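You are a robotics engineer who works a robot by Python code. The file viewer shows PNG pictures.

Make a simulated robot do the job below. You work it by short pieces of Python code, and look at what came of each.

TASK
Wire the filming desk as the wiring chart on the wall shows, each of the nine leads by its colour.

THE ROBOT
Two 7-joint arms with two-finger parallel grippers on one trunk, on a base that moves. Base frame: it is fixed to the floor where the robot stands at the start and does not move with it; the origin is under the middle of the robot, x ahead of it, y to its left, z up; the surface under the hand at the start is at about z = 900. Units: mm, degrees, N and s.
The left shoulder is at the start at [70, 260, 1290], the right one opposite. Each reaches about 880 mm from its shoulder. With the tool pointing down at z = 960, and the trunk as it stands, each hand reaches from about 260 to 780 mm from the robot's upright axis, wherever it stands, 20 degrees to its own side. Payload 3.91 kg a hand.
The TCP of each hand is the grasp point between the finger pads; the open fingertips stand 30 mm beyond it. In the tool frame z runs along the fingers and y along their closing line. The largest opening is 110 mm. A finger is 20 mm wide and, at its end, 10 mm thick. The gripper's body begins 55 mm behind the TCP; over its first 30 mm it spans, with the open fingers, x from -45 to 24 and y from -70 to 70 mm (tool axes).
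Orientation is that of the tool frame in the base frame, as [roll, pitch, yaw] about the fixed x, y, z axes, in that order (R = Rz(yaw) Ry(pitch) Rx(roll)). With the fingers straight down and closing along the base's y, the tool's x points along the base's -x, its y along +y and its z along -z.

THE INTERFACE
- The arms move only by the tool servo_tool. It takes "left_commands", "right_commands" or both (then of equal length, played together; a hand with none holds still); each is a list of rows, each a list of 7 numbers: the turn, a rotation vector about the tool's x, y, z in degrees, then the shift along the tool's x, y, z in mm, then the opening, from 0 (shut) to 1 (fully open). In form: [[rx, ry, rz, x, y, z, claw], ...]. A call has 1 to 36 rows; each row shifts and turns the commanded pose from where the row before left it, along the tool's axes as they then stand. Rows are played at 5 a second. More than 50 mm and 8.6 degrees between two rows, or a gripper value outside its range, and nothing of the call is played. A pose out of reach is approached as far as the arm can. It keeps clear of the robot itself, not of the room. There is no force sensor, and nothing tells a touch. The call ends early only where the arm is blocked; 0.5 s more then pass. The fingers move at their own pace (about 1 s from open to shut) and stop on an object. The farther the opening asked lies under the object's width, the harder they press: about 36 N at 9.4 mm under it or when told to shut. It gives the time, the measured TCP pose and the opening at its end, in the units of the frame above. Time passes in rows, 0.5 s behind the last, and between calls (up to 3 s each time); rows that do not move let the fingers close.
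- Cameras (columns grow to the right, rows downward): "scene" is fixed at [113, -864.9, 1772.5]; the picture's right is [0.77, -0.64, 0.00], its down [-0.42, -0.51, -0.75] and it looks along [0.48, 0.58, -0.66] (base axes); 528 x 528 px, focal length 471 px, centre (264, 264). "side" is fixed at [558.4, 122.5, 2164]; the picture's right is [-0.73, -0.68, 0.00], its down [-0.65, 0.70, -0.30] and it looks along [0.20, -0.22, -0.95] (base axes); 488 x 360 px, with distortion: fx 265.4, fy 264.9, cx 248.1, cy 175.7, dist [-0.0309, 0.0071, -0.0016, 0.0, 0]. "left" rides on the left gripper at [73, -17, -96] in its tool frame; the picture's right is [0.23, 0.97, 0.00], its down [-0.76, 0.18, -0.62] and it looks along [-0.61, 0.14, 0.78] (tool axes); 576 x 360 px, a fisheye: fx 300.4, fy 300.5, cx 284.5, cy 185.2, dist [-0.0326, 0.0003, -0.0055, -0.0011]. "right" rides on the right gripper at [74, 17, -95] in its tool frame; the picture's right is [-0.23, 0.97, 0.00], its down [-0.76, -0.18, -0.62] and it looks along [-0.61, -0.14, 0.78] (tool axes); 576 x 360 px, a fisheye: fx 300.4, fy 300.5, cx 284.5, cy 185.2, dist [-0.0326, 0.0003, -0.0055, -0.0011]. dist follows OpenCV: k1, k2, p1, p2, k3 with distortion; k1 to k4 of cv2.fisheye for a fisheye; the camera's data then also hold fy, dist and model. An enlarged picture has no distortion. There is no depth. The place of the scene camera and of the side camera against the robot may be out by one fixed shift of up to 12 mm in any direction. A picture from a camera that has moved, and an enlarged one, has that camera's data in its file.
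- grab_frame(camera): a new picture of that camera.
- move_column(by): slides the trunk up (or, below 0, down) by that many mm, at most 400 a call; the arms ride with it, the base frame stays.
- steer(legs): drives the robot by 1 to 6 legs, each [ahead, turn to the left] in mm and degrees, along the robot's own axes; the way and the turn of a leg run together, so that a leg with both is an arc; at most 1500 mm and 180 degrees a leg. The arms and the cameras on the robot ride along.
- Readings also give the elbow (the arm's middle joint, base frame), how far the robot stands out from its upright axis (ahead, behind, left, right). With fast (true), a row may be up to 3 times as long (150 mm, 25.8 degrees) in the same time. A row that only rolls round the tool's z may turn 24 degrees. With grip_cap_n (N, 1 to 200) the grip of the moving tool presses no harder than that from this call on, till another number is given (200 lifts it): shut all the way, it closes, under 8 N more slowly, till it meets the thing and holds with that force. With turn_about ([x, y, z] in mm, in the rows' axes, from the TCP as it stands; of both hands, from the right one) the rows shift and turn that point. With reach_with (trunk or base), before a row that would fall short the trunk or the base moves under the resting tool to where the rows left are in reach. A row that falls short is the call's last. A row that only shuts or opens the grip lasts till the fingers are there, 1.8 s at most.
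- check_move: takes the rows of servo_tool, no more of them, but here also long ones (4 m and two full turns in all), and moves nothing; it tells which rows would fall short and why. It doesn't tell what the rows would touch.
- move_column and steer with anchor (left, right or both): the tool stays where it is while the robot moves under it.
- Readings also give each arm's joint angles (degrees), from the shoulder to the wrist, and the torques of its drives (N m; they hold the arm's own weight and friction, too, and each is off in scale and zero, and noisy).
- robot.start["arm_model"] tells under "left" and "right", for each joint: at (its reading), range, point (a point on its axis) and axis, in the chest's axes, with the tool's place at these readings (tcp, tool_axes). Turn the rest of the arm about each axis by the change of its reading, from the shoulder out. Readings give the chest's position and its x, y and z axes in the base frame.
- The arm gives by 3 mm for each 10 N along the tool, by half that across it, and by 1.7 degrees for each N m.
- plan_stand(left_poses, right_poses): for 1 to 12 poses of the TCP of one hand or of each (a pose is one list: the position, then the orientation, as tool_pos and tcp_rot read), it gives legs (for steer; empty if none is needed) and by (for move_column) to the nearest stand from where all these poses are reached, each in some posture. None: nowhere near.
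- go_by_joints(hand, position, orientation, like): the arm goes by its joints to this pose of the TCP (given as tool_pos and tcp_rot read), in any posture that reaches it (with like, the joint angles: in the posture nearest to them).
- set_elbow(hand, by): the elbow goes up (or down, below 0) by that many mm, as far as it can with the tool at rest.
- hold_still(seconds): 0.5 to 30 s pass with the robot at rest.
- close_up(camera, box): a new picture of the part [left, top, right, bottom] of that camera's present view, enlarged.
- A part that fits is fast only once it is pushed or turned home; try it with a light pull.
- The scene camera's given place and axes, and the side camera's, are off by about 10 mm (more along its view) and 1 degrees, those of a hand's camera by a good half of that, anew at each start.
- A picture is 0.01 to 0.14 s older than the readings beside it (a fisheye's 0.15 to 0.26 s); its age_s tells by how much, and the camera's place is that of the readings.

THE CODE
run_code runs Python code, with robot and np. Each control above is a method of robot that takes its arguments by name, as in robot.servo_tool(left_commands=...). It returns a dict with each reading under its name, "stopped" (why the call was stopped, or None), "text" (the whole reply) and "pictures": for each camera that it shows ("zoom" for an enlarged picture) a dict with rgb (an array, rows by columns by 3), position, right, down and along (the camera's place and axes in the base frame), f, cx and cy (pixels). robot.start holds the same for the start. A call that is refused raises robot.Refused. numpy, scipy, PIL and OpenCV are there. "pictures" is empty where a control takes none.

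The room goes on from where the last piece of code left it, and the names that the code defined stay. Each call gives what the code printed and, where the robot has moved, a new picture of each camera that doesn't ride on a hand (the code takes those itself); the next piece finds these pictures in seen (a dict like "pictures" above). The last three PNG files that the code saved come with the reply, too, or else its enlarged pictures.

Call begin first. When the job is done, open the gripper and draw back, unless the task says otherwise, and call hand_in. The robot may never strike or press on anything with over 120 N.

Request:
begin()

```text
The code runs in /workdir/runs/start0.
time: 0.0
left_tool_pos: [434.0, 414.6, 1239.3]
left_tcp_rot: [180.0, -0.1, -180.0]
left_finger_gap: 110.2
left_joint angles: [-24.8, 134.1, 33.9, 113.3, -73.1, 35.9, 141.4]
left_joint torques: [12.95, 10.72, 7.06, -3.36, -0.01, 0.04, -0.2]
left_elbow: [207.5, 521.0, 1528.6]
right_tool_pos: [376.9, -426.3, 1182.9]
right_tcp_rot: [-179.9, 0.1, 179.9]
right_finger_gap: 110.0
right_joint angles: [-19.4, 127.0, 25.2, 128.4, -67.7, 27.2, 148.4]
right_joint torques: [11.46, 12.34, 4.42, -3.28, -0.24, -0.13, 0.02]
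right_elbow: [176.7, -553.0, 1504.4]
trunk travel left (down, up): [-800.0, 140.0]
robot x, y, heading: [2.6, 1.3, -0.1]
stands out: [488.0, 284.0, 604.0, 637.0]
chest position: [0.6, -0.3, 1289.3]
chest axes: [[1.0, 0.0, -0.0001], [0.0, 1.0, 0.0], [0.0001, 0.0, 1.0]]
at 0 s; pictures: scene, side
```

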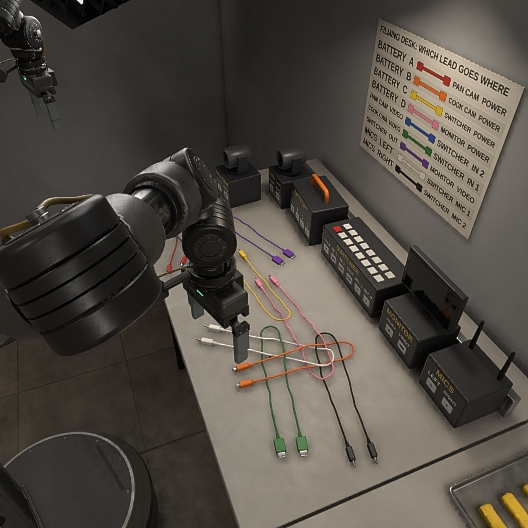

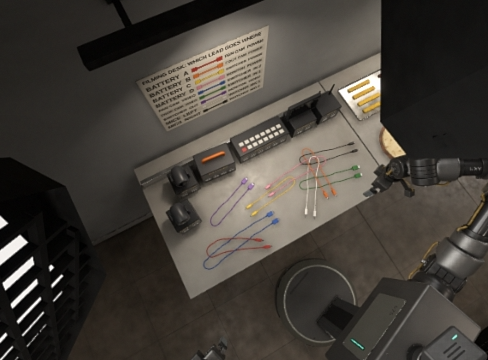

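```python
import numpy as np, cv2, json
from PIL import Image
def save(p,name):
    Image.fromarray(p['rgb'] if isinstance(p,dict) else p).save(name)
r=robot.close_up(camera='scene',box=[350,10,528,245])
print(r['text'])
save(r['pictures']['zoom'],'a.png')
for c in ['left','right']:
    r=robot.grab_frame(camera=c)
    print(r['text'])
    save(r['pictures'][c],c+'.png')
print(robot.start.keys()); print(robot.start['arm_model'])
print({k:v for k,v in r['pictures']['right'].items() if k!='rgb'})
```

```text
2.25 times; it has an f, cx and cy of its own
taken
taken
dict_keys(['stopped', 'text', 'time', 'left_tool_pos', 'left_tcp_rot', 'left_finger_gap', 'left_joint angles', 'left_joint torques', 'left_elbow', 'right_tool_pos', 'right_tcp_rot', 'right_finger_gap', 'right_joint angles', 'right_joint torques', 'right_elbow', 'trunk travel left (down, up)', 'robot x, y, heading', 'stands out', 'chest position', 'chest axes', 'pictures', 'arm_model'])
{'left': {'at': [-24.84, 134.1, 33.93, 113.29, -73.08, 35.88, 141.36], 'range': [[-66.0, 170.0], [-23.0, 147.0], [-147.0, 147.0], [2.0, 144.0], [-84.0, 84.0], [-115.0, 115.0], [-172.0, 172.0]], 'point': [[69.8, 187.8, 0.1], [69.8, 260.2, 0.1], [103.0, 341.7, 71.8], [209.0, 519.9, 239.5], [398.2, 386.9, 203.0], [433.7, 415.2, 140.2], [433.7, 415.2, 85.2]], 'axis': [[0.0, -1.0, 0.0], [0.9076, 0.0, -0.4199], [-0.2922, -0.7182, -0.6316], [0.2564, 0.5774, -0.7752], [-0.6327, -0.506, -0.5862], [-0.6245, 0.781, -0.0002], [-0.0002, 0.0001, 1.0]], 'slides': [False, False, False, False, False, False, False], 'tcp': [433.7, 415.2, -49.8], 'tool_axes': [[-1.0, -0.0001, -0.0002], [-0.0001, 1.0, -0.0001], [0.0002, -0.0001, -1.0]]}, 'right': {'at': [-19.42, 127.03, 25.18, 128.39, -67.7, 27.19, 148.42], 'range': [[-66.0, 170.0], [-23.0, 147.0],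 [-147.0, 147.0], [2.0, 144.0], [-84.0, 84.0], [-115.0, 115.0], [-172.0, 172.0]], 'point': [[69.8, -187.8, 0.1], [69.8, -260.1, 0.1], [92.6, -350.7, 64.6], [175.5, -554.2, 215.7], [346.0, -407.0, 151.5], [376.2, -425.7, 82.6], [376.2, -425.7, 27.6]], 'axis': [[0.0, -1.0, 0.0], [-0.9432, 0.0, 0.3323], [0.2002, -0.7983, 0.5681], [-0.1612, 0.5451, 0.8227], [0.7571, -0.4665, 0.4574], [0.5246, 0.8513, 0.0], [0.0004, -0.0002, -1.0]], 'slides': [False, False, False, False, False, False, False], 'tcp': [376.2, -425.7, -107.4], 'tool_axes': [[-1.0, 0.0011, -0.0004], [0.0011, 1.0, -0.0002], [0.0004, -0.0002, -1.0]]}}
{'position': array([ 302.3, -407.4, 1277.2]), 'right': array([ 2.282e-01,  9.736e-01, -5.000e-04]), 'down': array([ 0.7615, -0.1781,  0.6232]), 'along': array([ 0.6067, -0.1426, -0.782 ]), 'f': 300.4, 'cx': 284.5, 'cy': 185.2, 'fy': 300.5, 'dist': array([-0.0326,  0.0003, -0.0055, -0.0011]), 'model': 'fisheye', 'age_s': 0.24}
at 0 s; pictures: a.png, left.png, right.png
```

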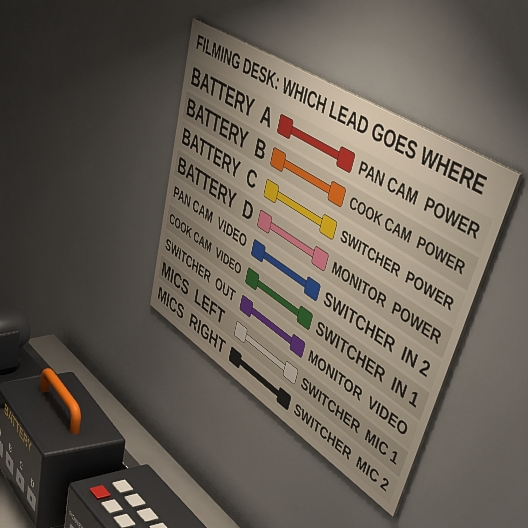

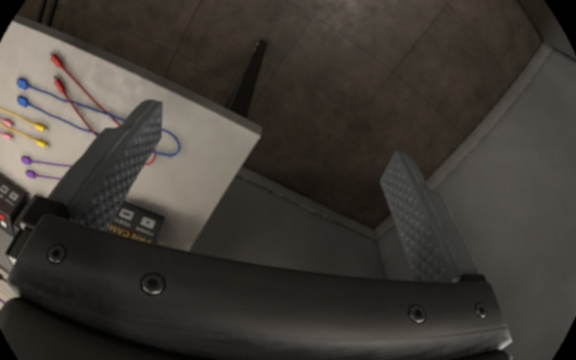

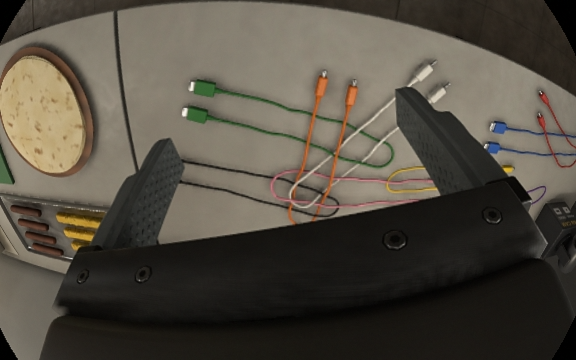

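```python
def cu(cam,box,name):
    r=robot.close_up(camera=cam,box=box); p=r['pictures']['zoom']; save(p,name); return p
z1=cu('scene',[200,130,370,300],'a.png')
z2=cu('scene',[310,205,528,430],'b.png')
z3=cu('side',[140,70,400,300],'c.png')
for k in seen: print(k,{a:b for a,b in seen[k].items() if a!='rgb'})
print(z3['rgb'].shape,{a:b for a,b in z3.items() if a!='rgb'})
```

```text
scene {'position': array([ 113. , -864.9, 1772.5]), 'right': array([ 0.7699, -0.6381,  0.    ]), 'down': array([-0.4199, -0.5066, -0.753 ]), 'along': array([ 0.4805,  0.5797, -0.658 ]), 'f': 470.9, 'cx': 264.0, 'cy': 264.0, 'age_s': 0.029}
side {'position': array([ 558.4,  122.5, 2164. ]), 'right': array([-0.7342, -0.6789,  0.    ]), 'down': array([-0.6475,  0.7003, -0.3005]), 'along': array([ 0.204 , -0.2207, -0.9538]), 'f': 265.4, 'cx': 248.1, 'cy': 175.7, 'fy': 264.9, 'dist': array([-0.0309,  0.0071, -0.0016,  0.    ,  0.    ]), 'model': 'radial', 'age_s': 0.043}
(360, 488, 3) {'position': array([ 558.4,  122.5, 2164. ]), 'right': array([-0.7342, -0.6789,  0.    ]), 'down': array([-0.6475,  0.7003, -0.3005]), 'along': array([ 0.204 , -0.2207, -0.9538]), 'f': 408.1, 'cx': 209.3, 'cy': 164.4, 'age_s': 0.043}
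at 0 s; pictures: a.png, b.png, c.png
```

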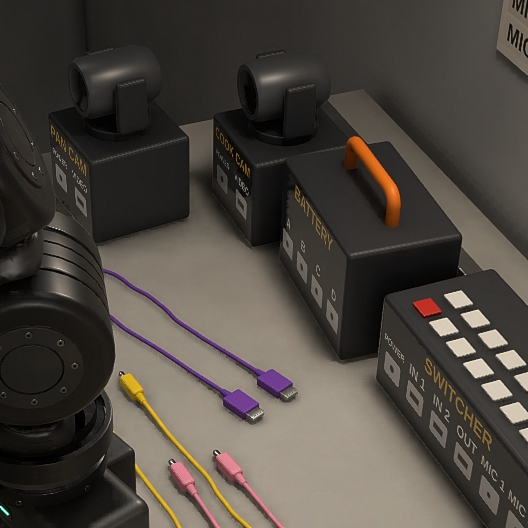

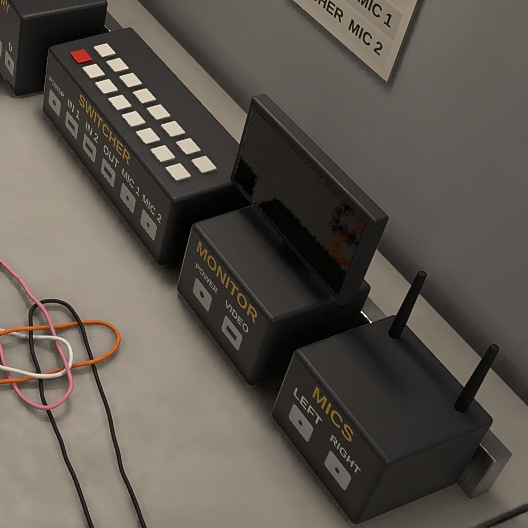

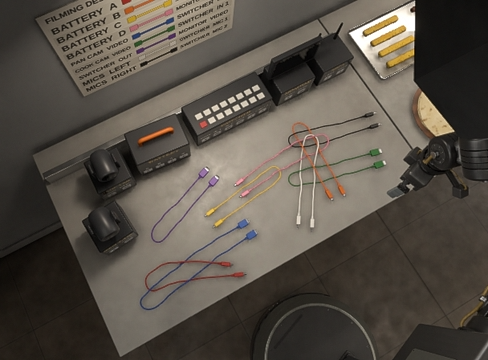

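```python
lib = r'''
import numpy as np, cv2
from PIL import Image
from scipy.spatial.transform import Rotation as Rot
def save(p,name):
    Image.fromarray(p['rgb'] if isinstance(p,dict) else p).save(name)
def camR(p):
    return np.array([p['right'],p['down'],p['along']],float)
def proj(P,p):
    P=np.atleast_2d(np.asarray(P,float))
    Q=(P-np.asarray(p['position']))@camR(p).T
    f=p['f']; fy=p.get('fy',f); m=p.get('model',None)
    if m=='fisheye':
        r=np.hypot(Q[:,0],Q[:,1])+1e-12; th=np.arctan2(r,Q[:,2]); k=p['dist']
        td=th*(1+k[0]*th**2+k[1]*th**4+k[2]*th**6+k[3]*th**8)
        x=Q[:,0]/r*td; y=Q[:,1]/r*td
    else:
        x=Q[:,0]/Q[:,2]; y=Q[:,1]/Q[:,2]
        if m=='radial':
            k=p['dist']; r2=x*x+y*y; s=1+k[0]*r2+k[1]*r2*r2+k[4]*r2**3
            x,y=x*s+2*k[2]*x*y+k[3]*(r2+2*x*x), y*s+k[2]*(r2+2*y*y)+2*k[3]*x*y
    return np.stack([x*f+p['cx'],y*fy+p['cy']],1)
def ray(uv,p):
    uv=np.atleast_2d(np.asarray(uv,float))
    f=p['f']; fy=p.get('fy',f); m=p.get('model',None)
    x=(uv[:,0]-p['cx'])/f; y=(uv[:,1]-p['cy'])/fy
    if m=='fisheye':
        td=np.hypot(x,y)+1e-12; th=td.copy(); k=p['dist']
        for i in range(20):
            th=td/(1+k[0]*th**2+k[1]*th**4+k[2]*th**6+k[3]*th**8)
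        d=np.stack([x/td*np.sin(th),y/td*np.sin(th),np.cos(th)],1)
    else:
        if m=='radial':
            k=p['dist']; x0,y0=x.copy(),y.copy()
            for i in range(20):
                r2=x*x+y*y; s=1+k[0]*r2+k[1]*r2*r2+k[4]*r2**3
                x=(x0-(2*k[2]*x*y+k[3]*(r2+2*x*x)))/s; y=(y0-(k[2]*(r2+2*y*y)+2*k[3]*x*y))/s
        d=np.stack([x,y,np.ones_like(x)],1); d/=np.linalg.norm(d,axis=1)[:,None]
    return d@camR(p)
def onplane(uv,p,z,n=(0,0,1)):
    d=ray(uv,p); o=np.asarray(p['position'],float); n=np.asarray(n,float)
    t=(z-o@n)/(d@n)
    return o+d*t[:,None]
def tri(obs):
    A=np.zeros((3,3)); b=np.zeros(3); L=[]
    for uv,p in obs:
        d=ray(uv,p)[0]; o=np.asarray(p['position'],float); M=np.eye(3)-np.outer(d,d); A+=M; b+=M@o; L.append((M,o))
    X=np.linalg.solve(A,b)
    return X,[round(float(np.linalg.norm(M@(X-o))),1) for M,o in L]
def planeview(p,O,U,V,w,h,s,interp=cv2.INTER_CUBIC):
    # picture of the plane O+U*u/s+V*v/s
    u,v=np.meshgrid(np.arange(w),np.arange(h))
    P=np.asarray(O,float)+np.outer(u.ravel()/s,U)+np.outer(v.ravel()/s,V)
    q=proj(P,p).astype(np.float32)
    return cv2.remap(p['rgb'],q[:,0].reshape(h,w),q[:,1].reshape(h,w),interp)
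def topview(p,x0,x1,y0,y1,z,s,grid=50):
    # up is +x, left is +y
    w=int((y1-y0)*s); h=int((x1-x0)*s)
    im=planeview(p,[x1,y1,z],[0,-1,0],[-1,0,0],w,h,s).copy()
    if grid:
        for x in np.arange(np.ceil(x0/grid)*grid,x1+.1,grid):
            v=int(round((x1-x)*s)); cv2.line(im,(0,v),(8,v),(0,255,255),1); cv2.putText(im,str(int(x)),(10,v+4),0,0.4,(0,255,255),1)
            for y in np.arange(np.ceil(y0/grid)*grid,y1+.1,grid):
                u=int(round((y1-y)*s)); cv2.drawMarker(im,(u,v),(0,255,255),cv2.MARKER_CROSS,5,1)
        for y in np.arange(np.ceil(y0/grid)*grid,y1+.1,grid):
            u=int(round((y1-y)*s)); cv2.putText(im,str(int(y)),(u-14,12),0,0.4,(0,255,255),1)
    return im
def RPY(a): return Rot.from_euler('xyz',a,degrees=True).as_matrix()
def toRPY(R): return Rot.from_matrix(R).as_euler('xyz',degrees=True)
'''
open('lib.py','w').write(lib); exec(lib)
S0=dict(seen)
zs=cu('side',[130,90,400,300],'c.png')
save(topview(zs,250,1000,-700,400,900,1.0),'a.png')
save(topview(S0['scene'],250,1000,-700,400,900,1.0),'b.png')
```

```text
at 0 s; pictures: c.png, a.png, b.png
```

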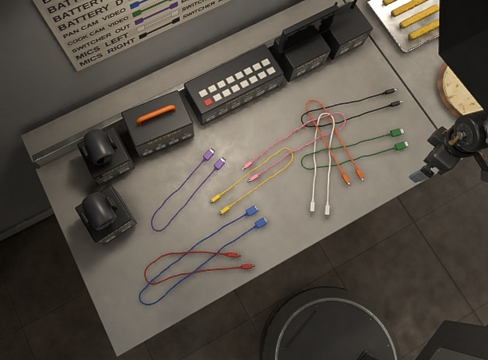

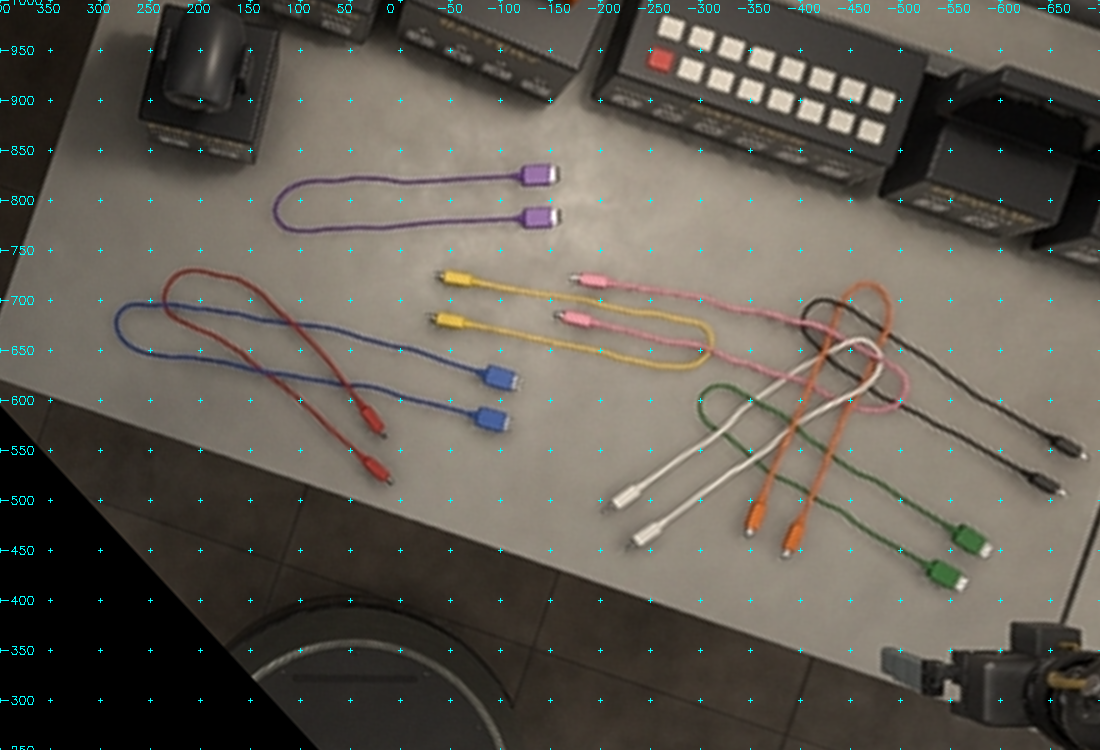

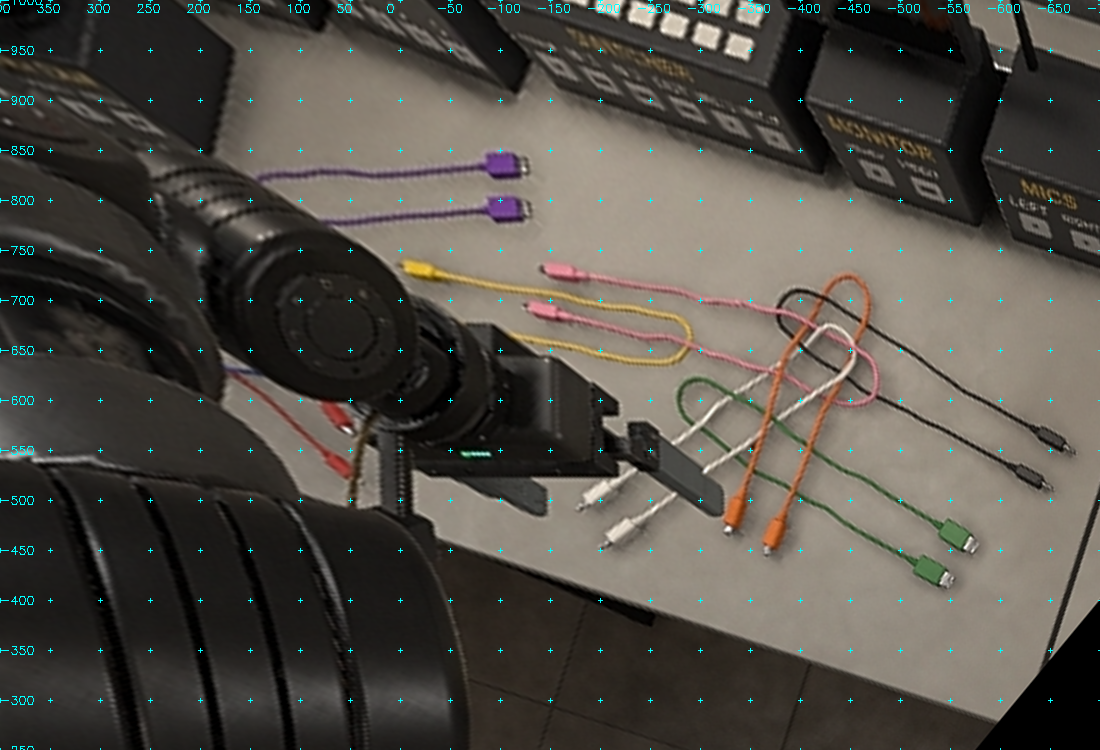

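```python
import time
z1=cu('right',[170,60,266,140],'a.png')
z2=cu('right',[300,50,460,130],'b.png')
z3=cu('left',[5,45,125,185],'c.png')
print(z1['rgb'].shape,{a:b for a,b in z1.items() if a!='rgb'})
r=robot.check_move(right_commands=[[0,0,0,0,0,-10,1]]); print(r)
```

```text
(576, 576, 3) {'position': array([ 302.3, -407.4, 1277.2]), 'right': array([ 2.282e-01,  9.736e-01, -5.000e-04]), 'down': array([ 0.7615, -0.1781,  0.6232]), 'along': array([ 0.6067, -0.1426, -0.782 ]), 'f': 1551.6, 'cx': 672.2, 'cy': 773.3, 'age_s': 0.24}
{'stopped': None, 'text': 'every row is in reach', 'every row is in reach': '', 'pictures': {}}
at 0 s; pictures: scene, side, a.png, b.png, c.png
```

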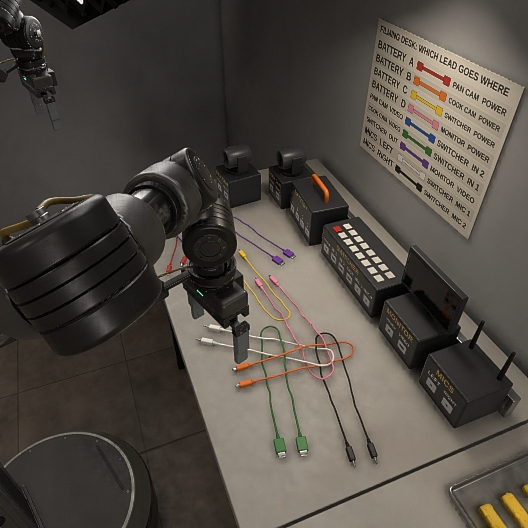

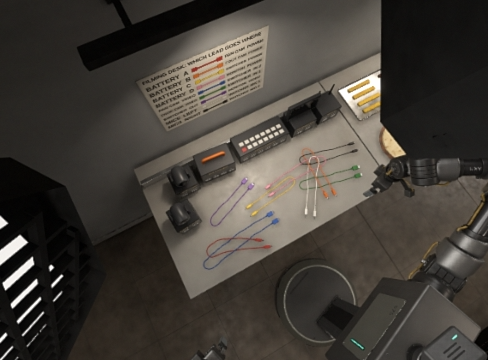

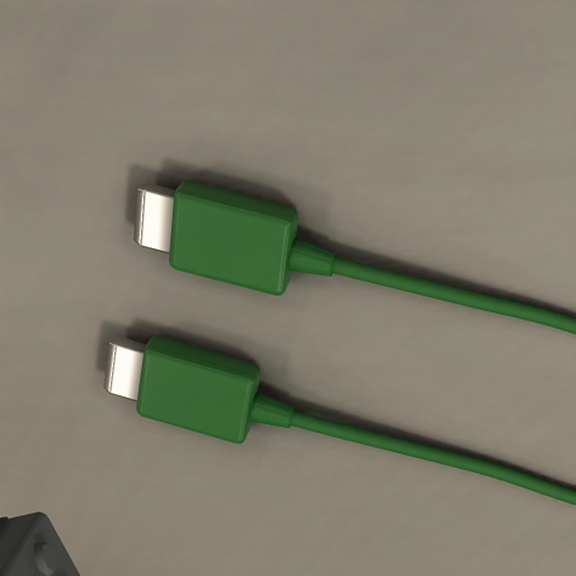

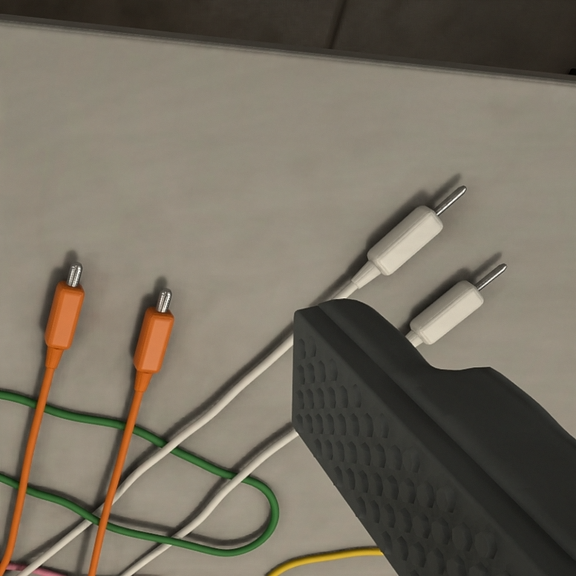

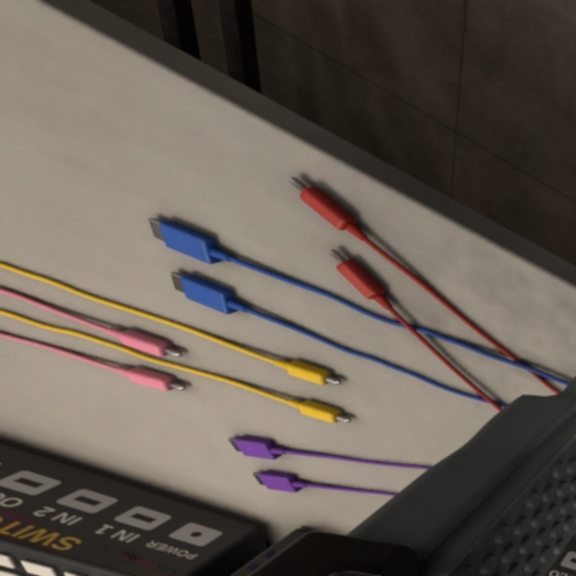

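```python
z1=cu('scene',[0,0,180,180],'a.png')
im=z1['rgb'].astype(float); save((255*(im/255)**0.5).astype(np.uint8),'a.png')
im=cv2.resize(seen['side']['rgb'],None,fx=2,fy=2,interpolation=cv2.INTER_CUBIC).astype(float); save((255*(im/255)**0.45).astype(np.uint8),'b.png')
im=cv2.resize(seen['scene']['rgb'],None,fx=2,fy=2,interpolation=cv2.INTER_CUBIC).astype(float); save((255*(im/255)**0.45).astype(np.uint8),'c.png')
```

```text
at 0 s; pictures: a.png, b.png, c.png
```

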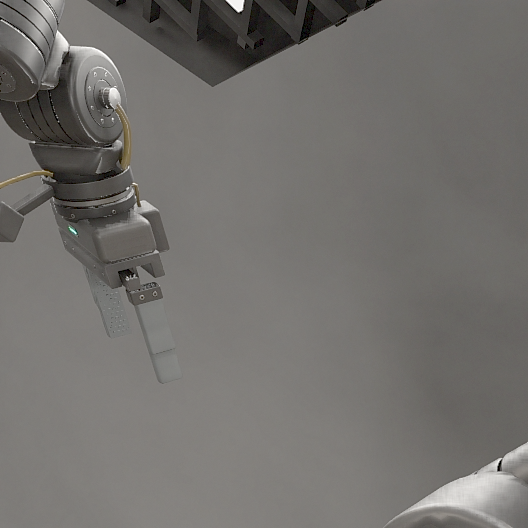

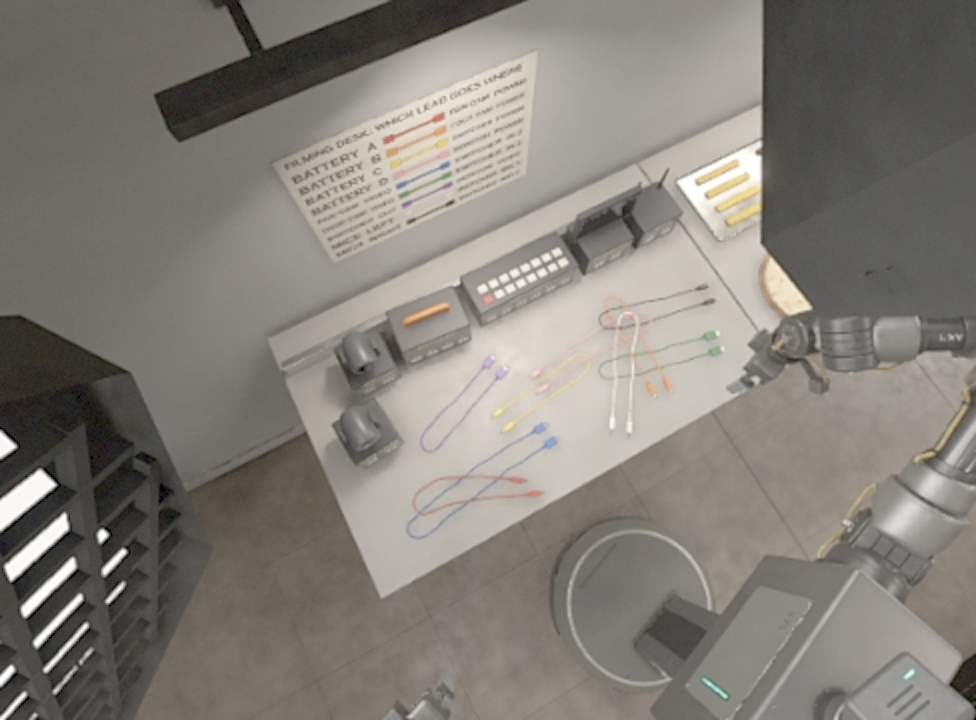

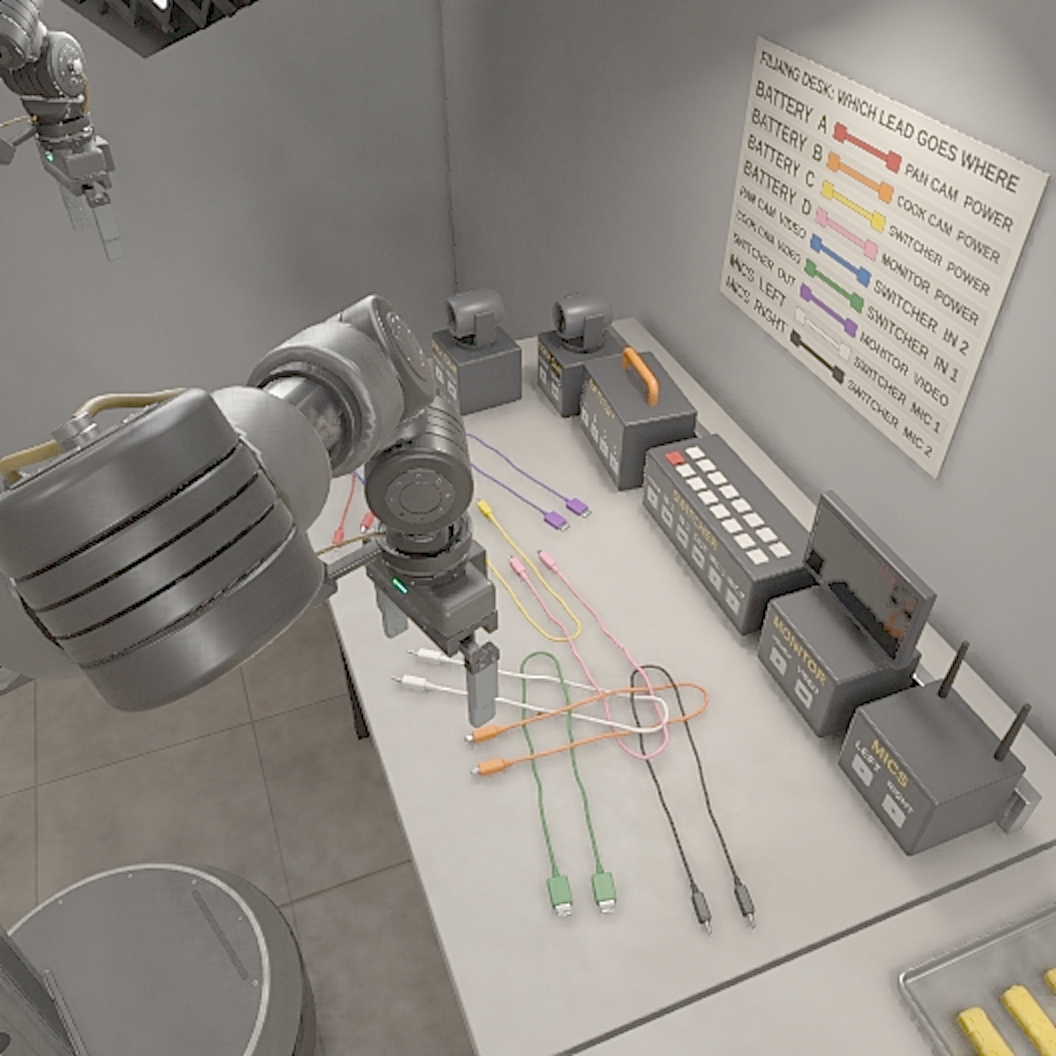

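```python
sc=seen['scene']; sd=seen['side']
for uv in [(105,274),(80,322),(92,243),(40,175)]:
    print(uv,tri([((72.5,29),sc),(uv,sd)]))
for z in [1400,1500,1600,1700,1800,1900]:
    print(z,onplane([(381,122),(401,157),(488,160),(382,0)],sd,z).round().tolist(), onplane([(90,68),(262,0)],sd,z).round().tolist())
# desk edges
print(onplane([(190.5,298.5),(380,190),(134,170)],sd,900).round())
print(onplane([(165,298),(240,528)],sc,900).round())
```

```text
(105, 274) (array([ 677.82512462,  418.27302225, 1458.06567722]), [118.1, 118.1])
(80, 322) (array([ 689.3644842 ,  555.99108038, 1407.26853171]), [81.6, 81.6])
(92, 243) (array([ 697.0332591 ,  375.00109678, 1496.42407508]), [157.5, 157.5])
(40, 175) (array([ 705.74206571,  284.17301861, 1614.80233606]), [238.7, 238.7])
1400 [[529.0, -482.0, 1400.0], [413.0, -422.0, 1400.0], [203.0, -603.0, 1400.0], [826.0, -935.0, 1400.0]] [[1399.0, 32.0, 1400.0], [1166.0, -614.0, 1400.0]]
1500 [[533.0, -403.0, 1500.0], [432.0, -351.0, 1500.0], [249.0, -508.0, 1500.0], [791.0, -797.0, 1500.0]] [[1289.0, 43.0, 1500.0], [1087.0, -518.0, 1500.0]]
1600 [[537.0, -324.0, 1600.0], [451.0, -280.0, 1600.0], [296.0, -413.0, 1600.0], [756.0, -658.0, 1600.0]] [[1179.0, 55.0, 1600.0], [1007.0, -421.0, 1600.0]]
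1700 [[540.0, -245.0, 1700.0], [470.0, -208.0, 1700.0], [342.0, -318.0, 1700.0], [721.0, -520.0, 1700.0]] [[1069.0, 67.0, 1700.0], [927.0, -325.0, 1700.0]]
1800 [[544.0, -165.0, 1800.0], [489.0, -137.0, 1800.0], [389.0, -223.0, 1800.0], [686.0, -381.0, 1800.0]] [[959.0, 79.0, 1800.0], [848.0, -228.0, 1800.0]]
1900 [[548.0, -86.0, 1900.0], [508.0, -66.0, 1900.0], [436.0, -128.0, 1900.0], [651.0, -243.0, 1900.0]] [[849.0, 91.0, 1900.0], [768.0, -132.0, 1900.0]]
[[ 630.  418.  900.]
 [ 299. -558.  900.]
 [1272.  200.  900.]]
[[ 466.  -35.  900.]
 [ 279. -600.  900.]]
at 0 s; pictures: none, as the robot has not moved
```

```python
lib2 = r'''
ST={'r':robot.start}
GR={'left':1.0,'right':1.0}
def upd(r):
    if 'right_tool_pos' in r: ST['r']=r
    return r
def pose(h):
    r=ST['r']; return np.array(r[h+'_tool_pos'],float), RPY(r[h+'_tcp_rot'])
def Rz(a): return Rot.from_euler('z',a,degrees=True).as_matrix()
def Ry(a): return Rot.from_euler('y',a,degrees=True).as_matrix()
def Rx(a): return Rot.from_euler('x',a,degrees=True).as_matrix()
R0=np.diag([-1.,1,-1])
def ori(yaw,tilt=0,roll=0):
    # yaw: heading of the tool's -x; tilt: fingers lean forward
    return Rz(yaw)@Rx(roll)@Ry(-tilt)@R0
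def mkrows(p0,R_0,way,g,smm=30,sdeg=6):
    rows=[]; p=p0.copy(); R=R_0.copy()
    for (p1,R1) in way:
        p1=np.asarray(p1,float)
        rv=Rot.from_matrix(R.T@R1).as_rotvec(degrees=True)
        n=max(1,int(np.ceil(np.linalg.norm(p1-p)/smm-1e-6)),int(np.ceil(np.linalg.norm(rv)/sdeg-1e-6)))
        dp=(p1-p)/n; dR=Rot.from_rotvec(rv/n,degrees=True).as_matrix()
        for i in range(n):
            rows.append([float(x) for x in list(rv/n)+list(R.T@dp)]+[float(g)]); R=R@dR; p=p+dp
    return rows
def play(h,rows,**kw):
    r=None
    for i in range(0,len(rows),36):
        r=upd(robot.servo_tool(**{h+'_commands':rows[i:i+36]},**kw))
        if r['stopped']: print('STOPPED',r['stopped']); break
    return r
def move(h,p=None,R=None,g=None,smm=30,sdeg=6,via=(),verbose=True,**kw):
    p0,R_0=pose(h)
    if p is None: p=p0
    if R is None: R=R_0
    if g is not None: GR[h]=g
    r=play(h,mkrows(p0,R_0,list(via)+[(p,R)],GR[h],smm,sdeg),**kw)
    p1,R1=pose(h)
    e=p1-p; er=Rot.from_matrix(R1@R.T).as_rotvec(degrees=True)
    if verbose or np.linalg.norm(e)>3: print(h,'at',p1.round(1),'err',e.round(1),er.round(1),'gap',r[h+'_finger_gap'],'q',r[h+'_joint angles'])
    return r
def grab(c):
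    p=robot.grab_frame(camera=c)['pictures'][c]
    if c in('left','right'): p['tool']=pose(c); p['hand']=c
    return p
def cu(c,box,name=None):
    p=robot.close_up(camera=c,box=[int(round(b)) for b in box])['pictures']['zoom']
    if c in('left','right'): p['tool']=pose(c); p['hand']=c
    if name: save(p,name)
    return p
def gam(im,g=0.6):
    if isinstance(im,dict): im=im['rgb']
    return (255*(im/255.)**g).astype(np.uint8)
'''
open('lib2.py','w').write(lib2); exec(lib2)
r=move('right',[400,-400,1200],ori(-17,70))
print(r['text']); print(r['pictures'].keys())
p=grab('right'); save(gam(cv2.resize(p['rgb'][::-1,::-1],None,fx=2,fy=2)),'a.png')
```

```text
right at [ 384.8 -416.1 1189.6] err [-15.2 -16.1 -10.4] [ 6.9 45.2  9.8] gap 110.0 q [-5.4, 133.8, 6.6, 143.9, -46.9, -0.7, 163.1]
time: 1.6
left_tool_pos: [434.6, 415.5, 1238.9]
left_tcp_rot: [180.0, -0.1, -180.0]
left_finger_gap: 110.2
left_joint angles: [-24.9, 134.1, 33.9, 113.3, -73.0, 35.8, 141.4]
left_joint torques: [13.16, 11.43, 7.39, -3.66, -0.07, 0.14, -0.23]
left_elbow: [206.9, 521.3, 1530.6]
right_tool_pos: [384.8, -416.1, 1189.6]
right_tcp_rot: [-177.5, 24.4, 175.3]
right_finger_gap: 110.0
right_joint angles: [-5.4, 133.8, 6.6, 143.9, -46.9, -0.7, 163.1]
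right_joint torques: [8.93, 11.55, 3.05, -3.06, -0.13, -0.46, 0.02]
right_elbow: [124.5, -533.3, 1549.1]
right hand out of reach, approached as far as the arm can: row 5 (row 5: joint 4 at its end (1 is at the shoulder); short by 3.0 mm and 5.0 degrees)
right joints allow a turn about the tool's z of: [10.0, -330.0]
trunk travel left (down, up): [-800.0, 140.0]
robot x, y, heading: [2.6, 1.3, -0.1]
stands out: [488.0, 284.0, 604.0, 612.0]
chest position: [1.2, 0.7, 1290.5]
chest axes: [[1.0, 0.0001, -0.0004], [-0.0001, 1.0, -0.0003], [0.0004, 0.0003, 1.0]]
dict_keys([])
at 2 s; pictures: scene, side, a.png
```

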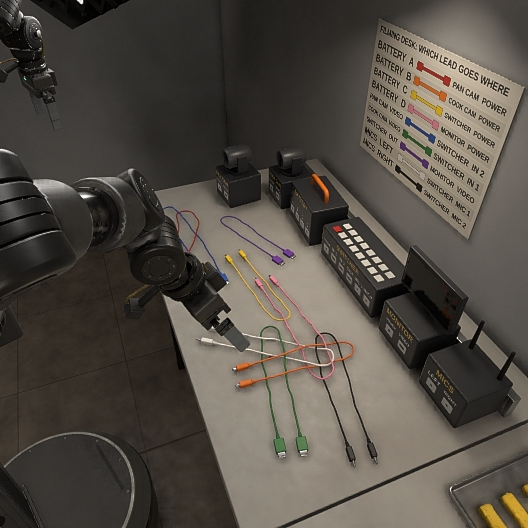

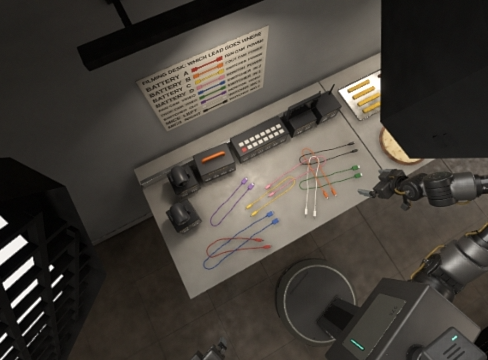

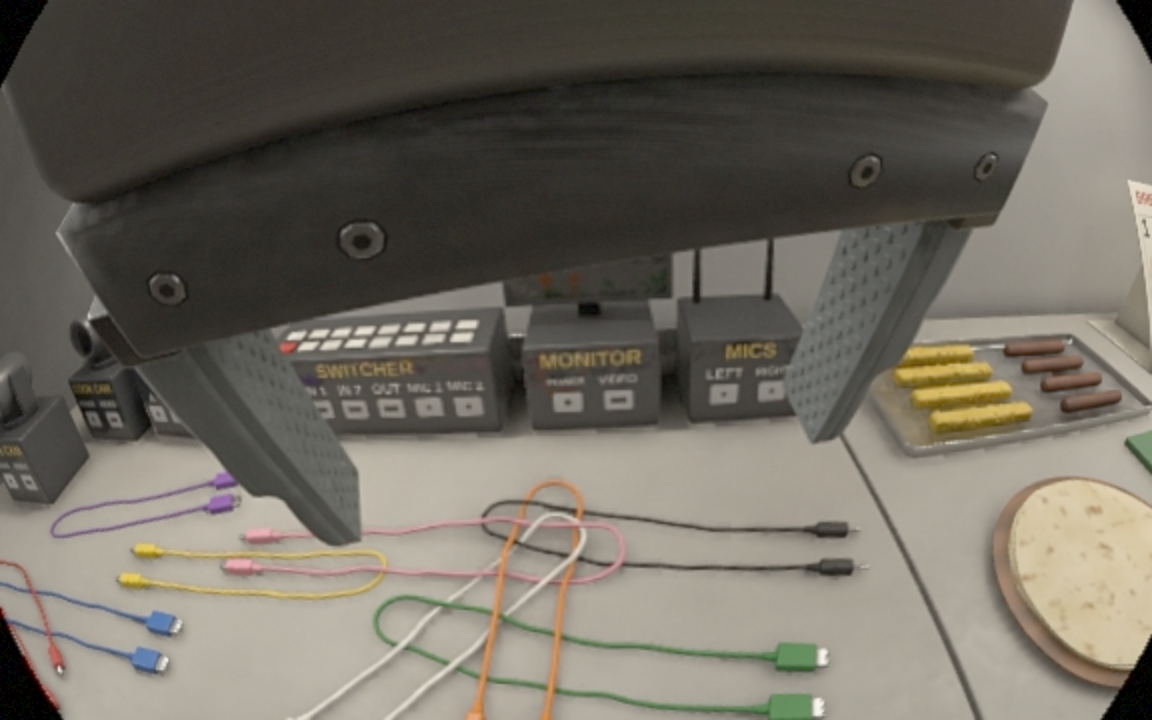

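```python
def play(h,rows,**kw):
    r=None
    for i in range(0,len(rows),36):
        r=upd(robot.servo_tool(**{h+'_commands':rows[i:i+36]},**kw))
        if r['stopped']: print('STOPPED',r['stopped']); break
        if 'out of reach' in r['text']:
            print([l for l in r['text'].split('\n') if 'reach' in l or 'allow' in l]); break
    return r
r=move('right',[520,-400,1200],ori(0,30))
r=move('right',[640,-400,1200],ori(-10,90))
pu=grab('right'); save(gam(cv2.resize(pu['rgb'][::-1,::-1],None,fx=2,fy=2)),'a.png')
```

```text
right at [ 522.5 -401.6 1197.6] err [ 2.5 -1.6 -2.4] [-0.1 -0.   0. ] gap 110.0 q [-25.1, 134.4, 21.2, 121.7, -42.9, 1.0, 151.7]
right at [ 639.2 -399.5 1199.1] err [-0.8  0.5 -0.9] [ 0.1  0.  -0.1] gap 110.0 q [-67.1, 130.2, 22.6, 117.1, 64.1, -64.6, 75.4]
at 6 s; pictures: scene, side, a.png
```

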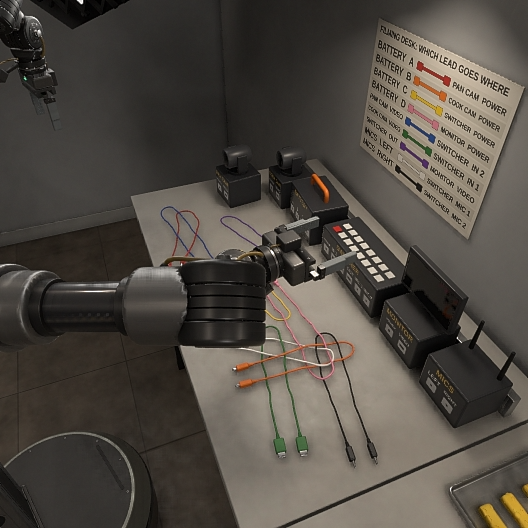

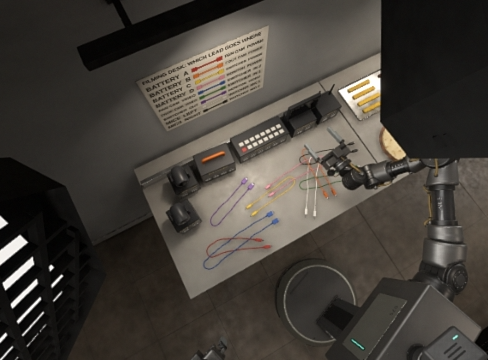

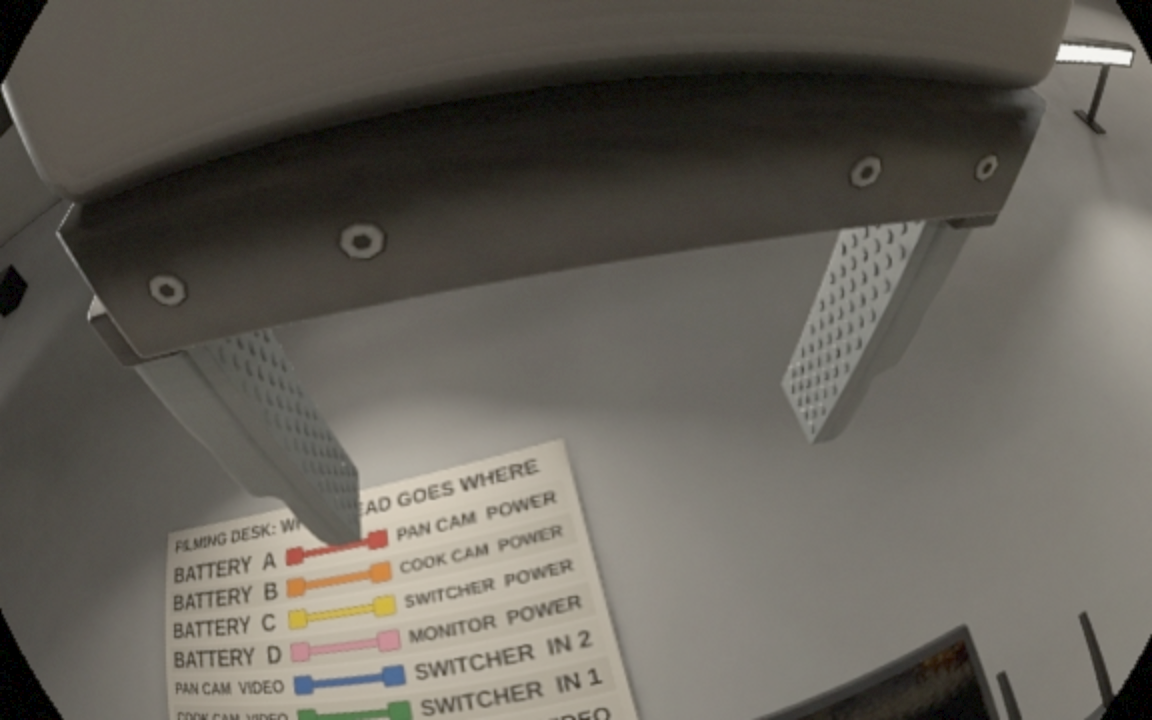

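```python
r=move('right',[540,-350,1180],ori(0,25))
print(r['right_elbow'])
r=upd(robot.steer(legs=[[0,-18.5],[130,0]]))
print(r['text'])
```

```text
right at [ 538.2 -349.1 1183.1] err [-1.8  0.9  3.1] [-0.1  0.1 -0. ] gap 110.0 q [-38.1, 136.8, 38.9, 118.6, -53.4, 2.9, 157.5]
[266.2, -504.0, 1500.1]
time: 11.8
left_tool_pos: [670.6, 212.4, 1240.0]
left_tcp_rot: [180.0, -0.1, 161.3]
left_finger_gap: 110.2
left_joint angles: [-24.8, 134.1, 33.9, 113.3, -73.1, 35.9, 141.3]
left_joint torques: [12.52, 11.35, 7.31, -3.6, -0.09, 0.2, -0.22]
left_elbow: [490.1, 384.8, 1529.1]
right_tool_pos: [523.2, -545.4, 1180.7]
right_tcp_rot: [179.9, 24.8, 161.1]
right_finger_gap: 110.0
right_joint angles: [-38.2, 136.8, 38.9, 118.4, -53.3, 3.1, 157.5]
right_joint torques: [16.82, 7.83, 5.4, -3.74, 0.16, -0.39, 0.02]
right_elbow: [214.9, -606.7, 1503.6]
trunk travel left (down, up): [-799.0, 141.0]
robot x, y, heading: [121.1, -44.3, -18.6]
stands out: [562.0, 284.0, 604.0, 586.0]
chest position: [125.8, -42.2, 1289.7]
chest axes: [[0.9474, -0.3201, -0.0018], [0.3201, 0.9474, -0.0002], [0.0018, -0.0004, 1.0]]
at 12 s; pictures: scene, side
```

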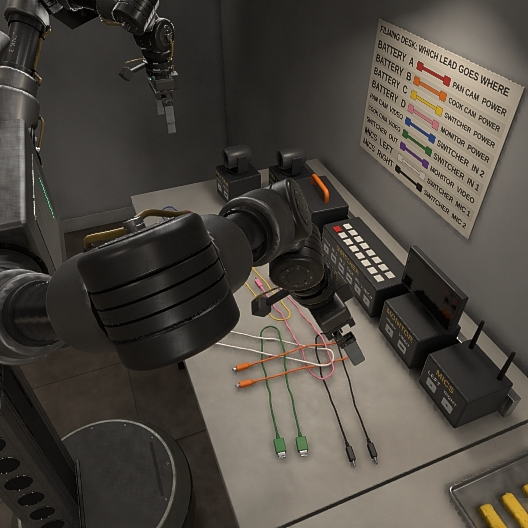

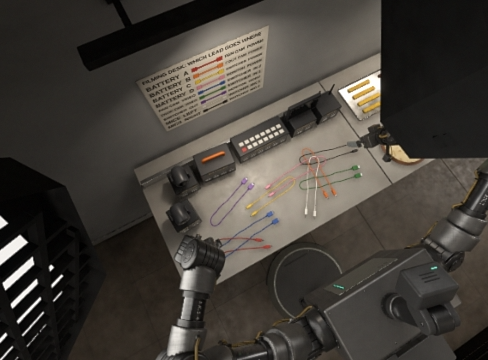

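```python
lib3 = r'''
YD=-18.5
RD=Rz(YD)   # desk frame -> base frame
CAL={c:(np.zeros(3),np.eye(3)) for c in ['left','right','scene','side']}
def pose(h):
    r=ST['r']; return RD.T@np.array(r[h+'_tool_pos'],float), RD.T@RPY(r[h+'_tcp_rot'])
def ortho(M):
    u,s,vt=np.linalg.svd(M); return u@vt
def applycal(p):
    o,M=p['raw']; t,dR=CAL[p['cam']]
    p['position']=o+M@t; N=M@dR
    p['right'],p['down'],p['along']=N[:,0],N[:,1],N[:,2]
    return p
def conv(p,c):
    p=dict(p); p['cam']=c
    p['raw']=(RD.T@np.asarray(p['position'],float), ortho(RD.T@camR(p).T))
    if c in('left','right'): p['tool']=pose(c); p['gap']=ST['r'][c+'_finger_gap']
    return applycal(p)
def grab(c):
    return conv(robot.grab_frame(camera=c)['pictures'][c],c)
def cu(c,box,name=None):
    p=conv(robot.close_up(camera=c,box=[int(round(b)) for b in box])['pictures']['zoom'],c)
    if name: save(p,name)
    return p
def flip(im):
    if isinstance(im,dict): im=im['rgb']
    return np.ascontiguousarray(im[::-1,::-1])
def big(im,s=2):
    if isinstance(im,dict): im=im['rgb']
    return cv2.resize(im,None,fx=s,fy=s,interpolation=cv2.INTER_CUBIC)
def wait(s=0.5):
    return upd(robot.hold_still(seconds=s))
def zoomat(c,P,half,g=None):
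    if g is None: g=grab(c)
    u,v=proj(P,g)[0]; H,W=g['rgb'].shape[:2]
    u=np.clip(u,half,W-half); v=np.clip(v,half,H-half)
    return cu(c,[u-half,v-half,u+half,v+half])
'''
open('lib3.py','w').write(lib3); exec(lib3)
print(pose('right'),pose('left'))
r=move('right',[760,-130,1020],ori(0,30))
g=grab('right'); save(gam(big(flip(g))),'a.png')
p0,Rt=g['tool']; print(Rt.T@(g['position']-p0), Rt.T@g['raw'][1])
r=wait(1); print(pose('right')[0])
z=cu('right',[164,0,404,240]); save(flip(z),'b.png'); print(z['f'],z['cx'],z['cy'],z['position'],g['position'])
```

```text
(array([ 669.22089601, -351.20192532, 1180.7       ]), array([[-0.90775536,  0.00624919,  0.41945341],
       [ 0.00633743,  0.99997922, -0.00118301],
       [-0.41945208,  0.00158437, -0.9077761 ]])) (array([ 568.55033416,  414.20844695, 1240.        ]), array([[-9.99992385e-01,  3.49065142e-03, -1.74531773e-03],
       [ 3.49064610e-03,  9.99993908e-01,  6.09233293e-06],
       [ 1.74532837e-03,  1.22460635e-16, -9.99998477e-01]]))
['right hand out of reach, approached as far as the arm can: row 6 (row 6: joint 1, 2 at its end (1 is at the shoulder); short by 22.0 mm and 0.0 degrees)', "right joints allow a turn about the tool's z of: [0.0, -330.0]"]
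right at [ 715.1 -237.8 1097.4] err [ -44.9 -107.8   77.4] [0.3 2.3 0.1] gap 110.0 q [-66.5, 146.8, 63.3, 112.0, -63.7, -13.7, 166.2]
[ 73.71765435  16.7312697  -96.89552132] [[-0.22594256 -0.761163   -0.60793161]
 [ 0.97413793 -0.17507538 -0.14284225]
 [ 0.00229238 -0.62448338  0.78103473]]
[ 714.78742502 -238.09869179 1097.5       ]
569.5 289.2 454.2 [ 604.40533618 -221.78016052 1149.2       ] [ 604.75293517 -221.55840629 1149.        ]
at 15 s; pictures: scene, side, a.png, b.png
```

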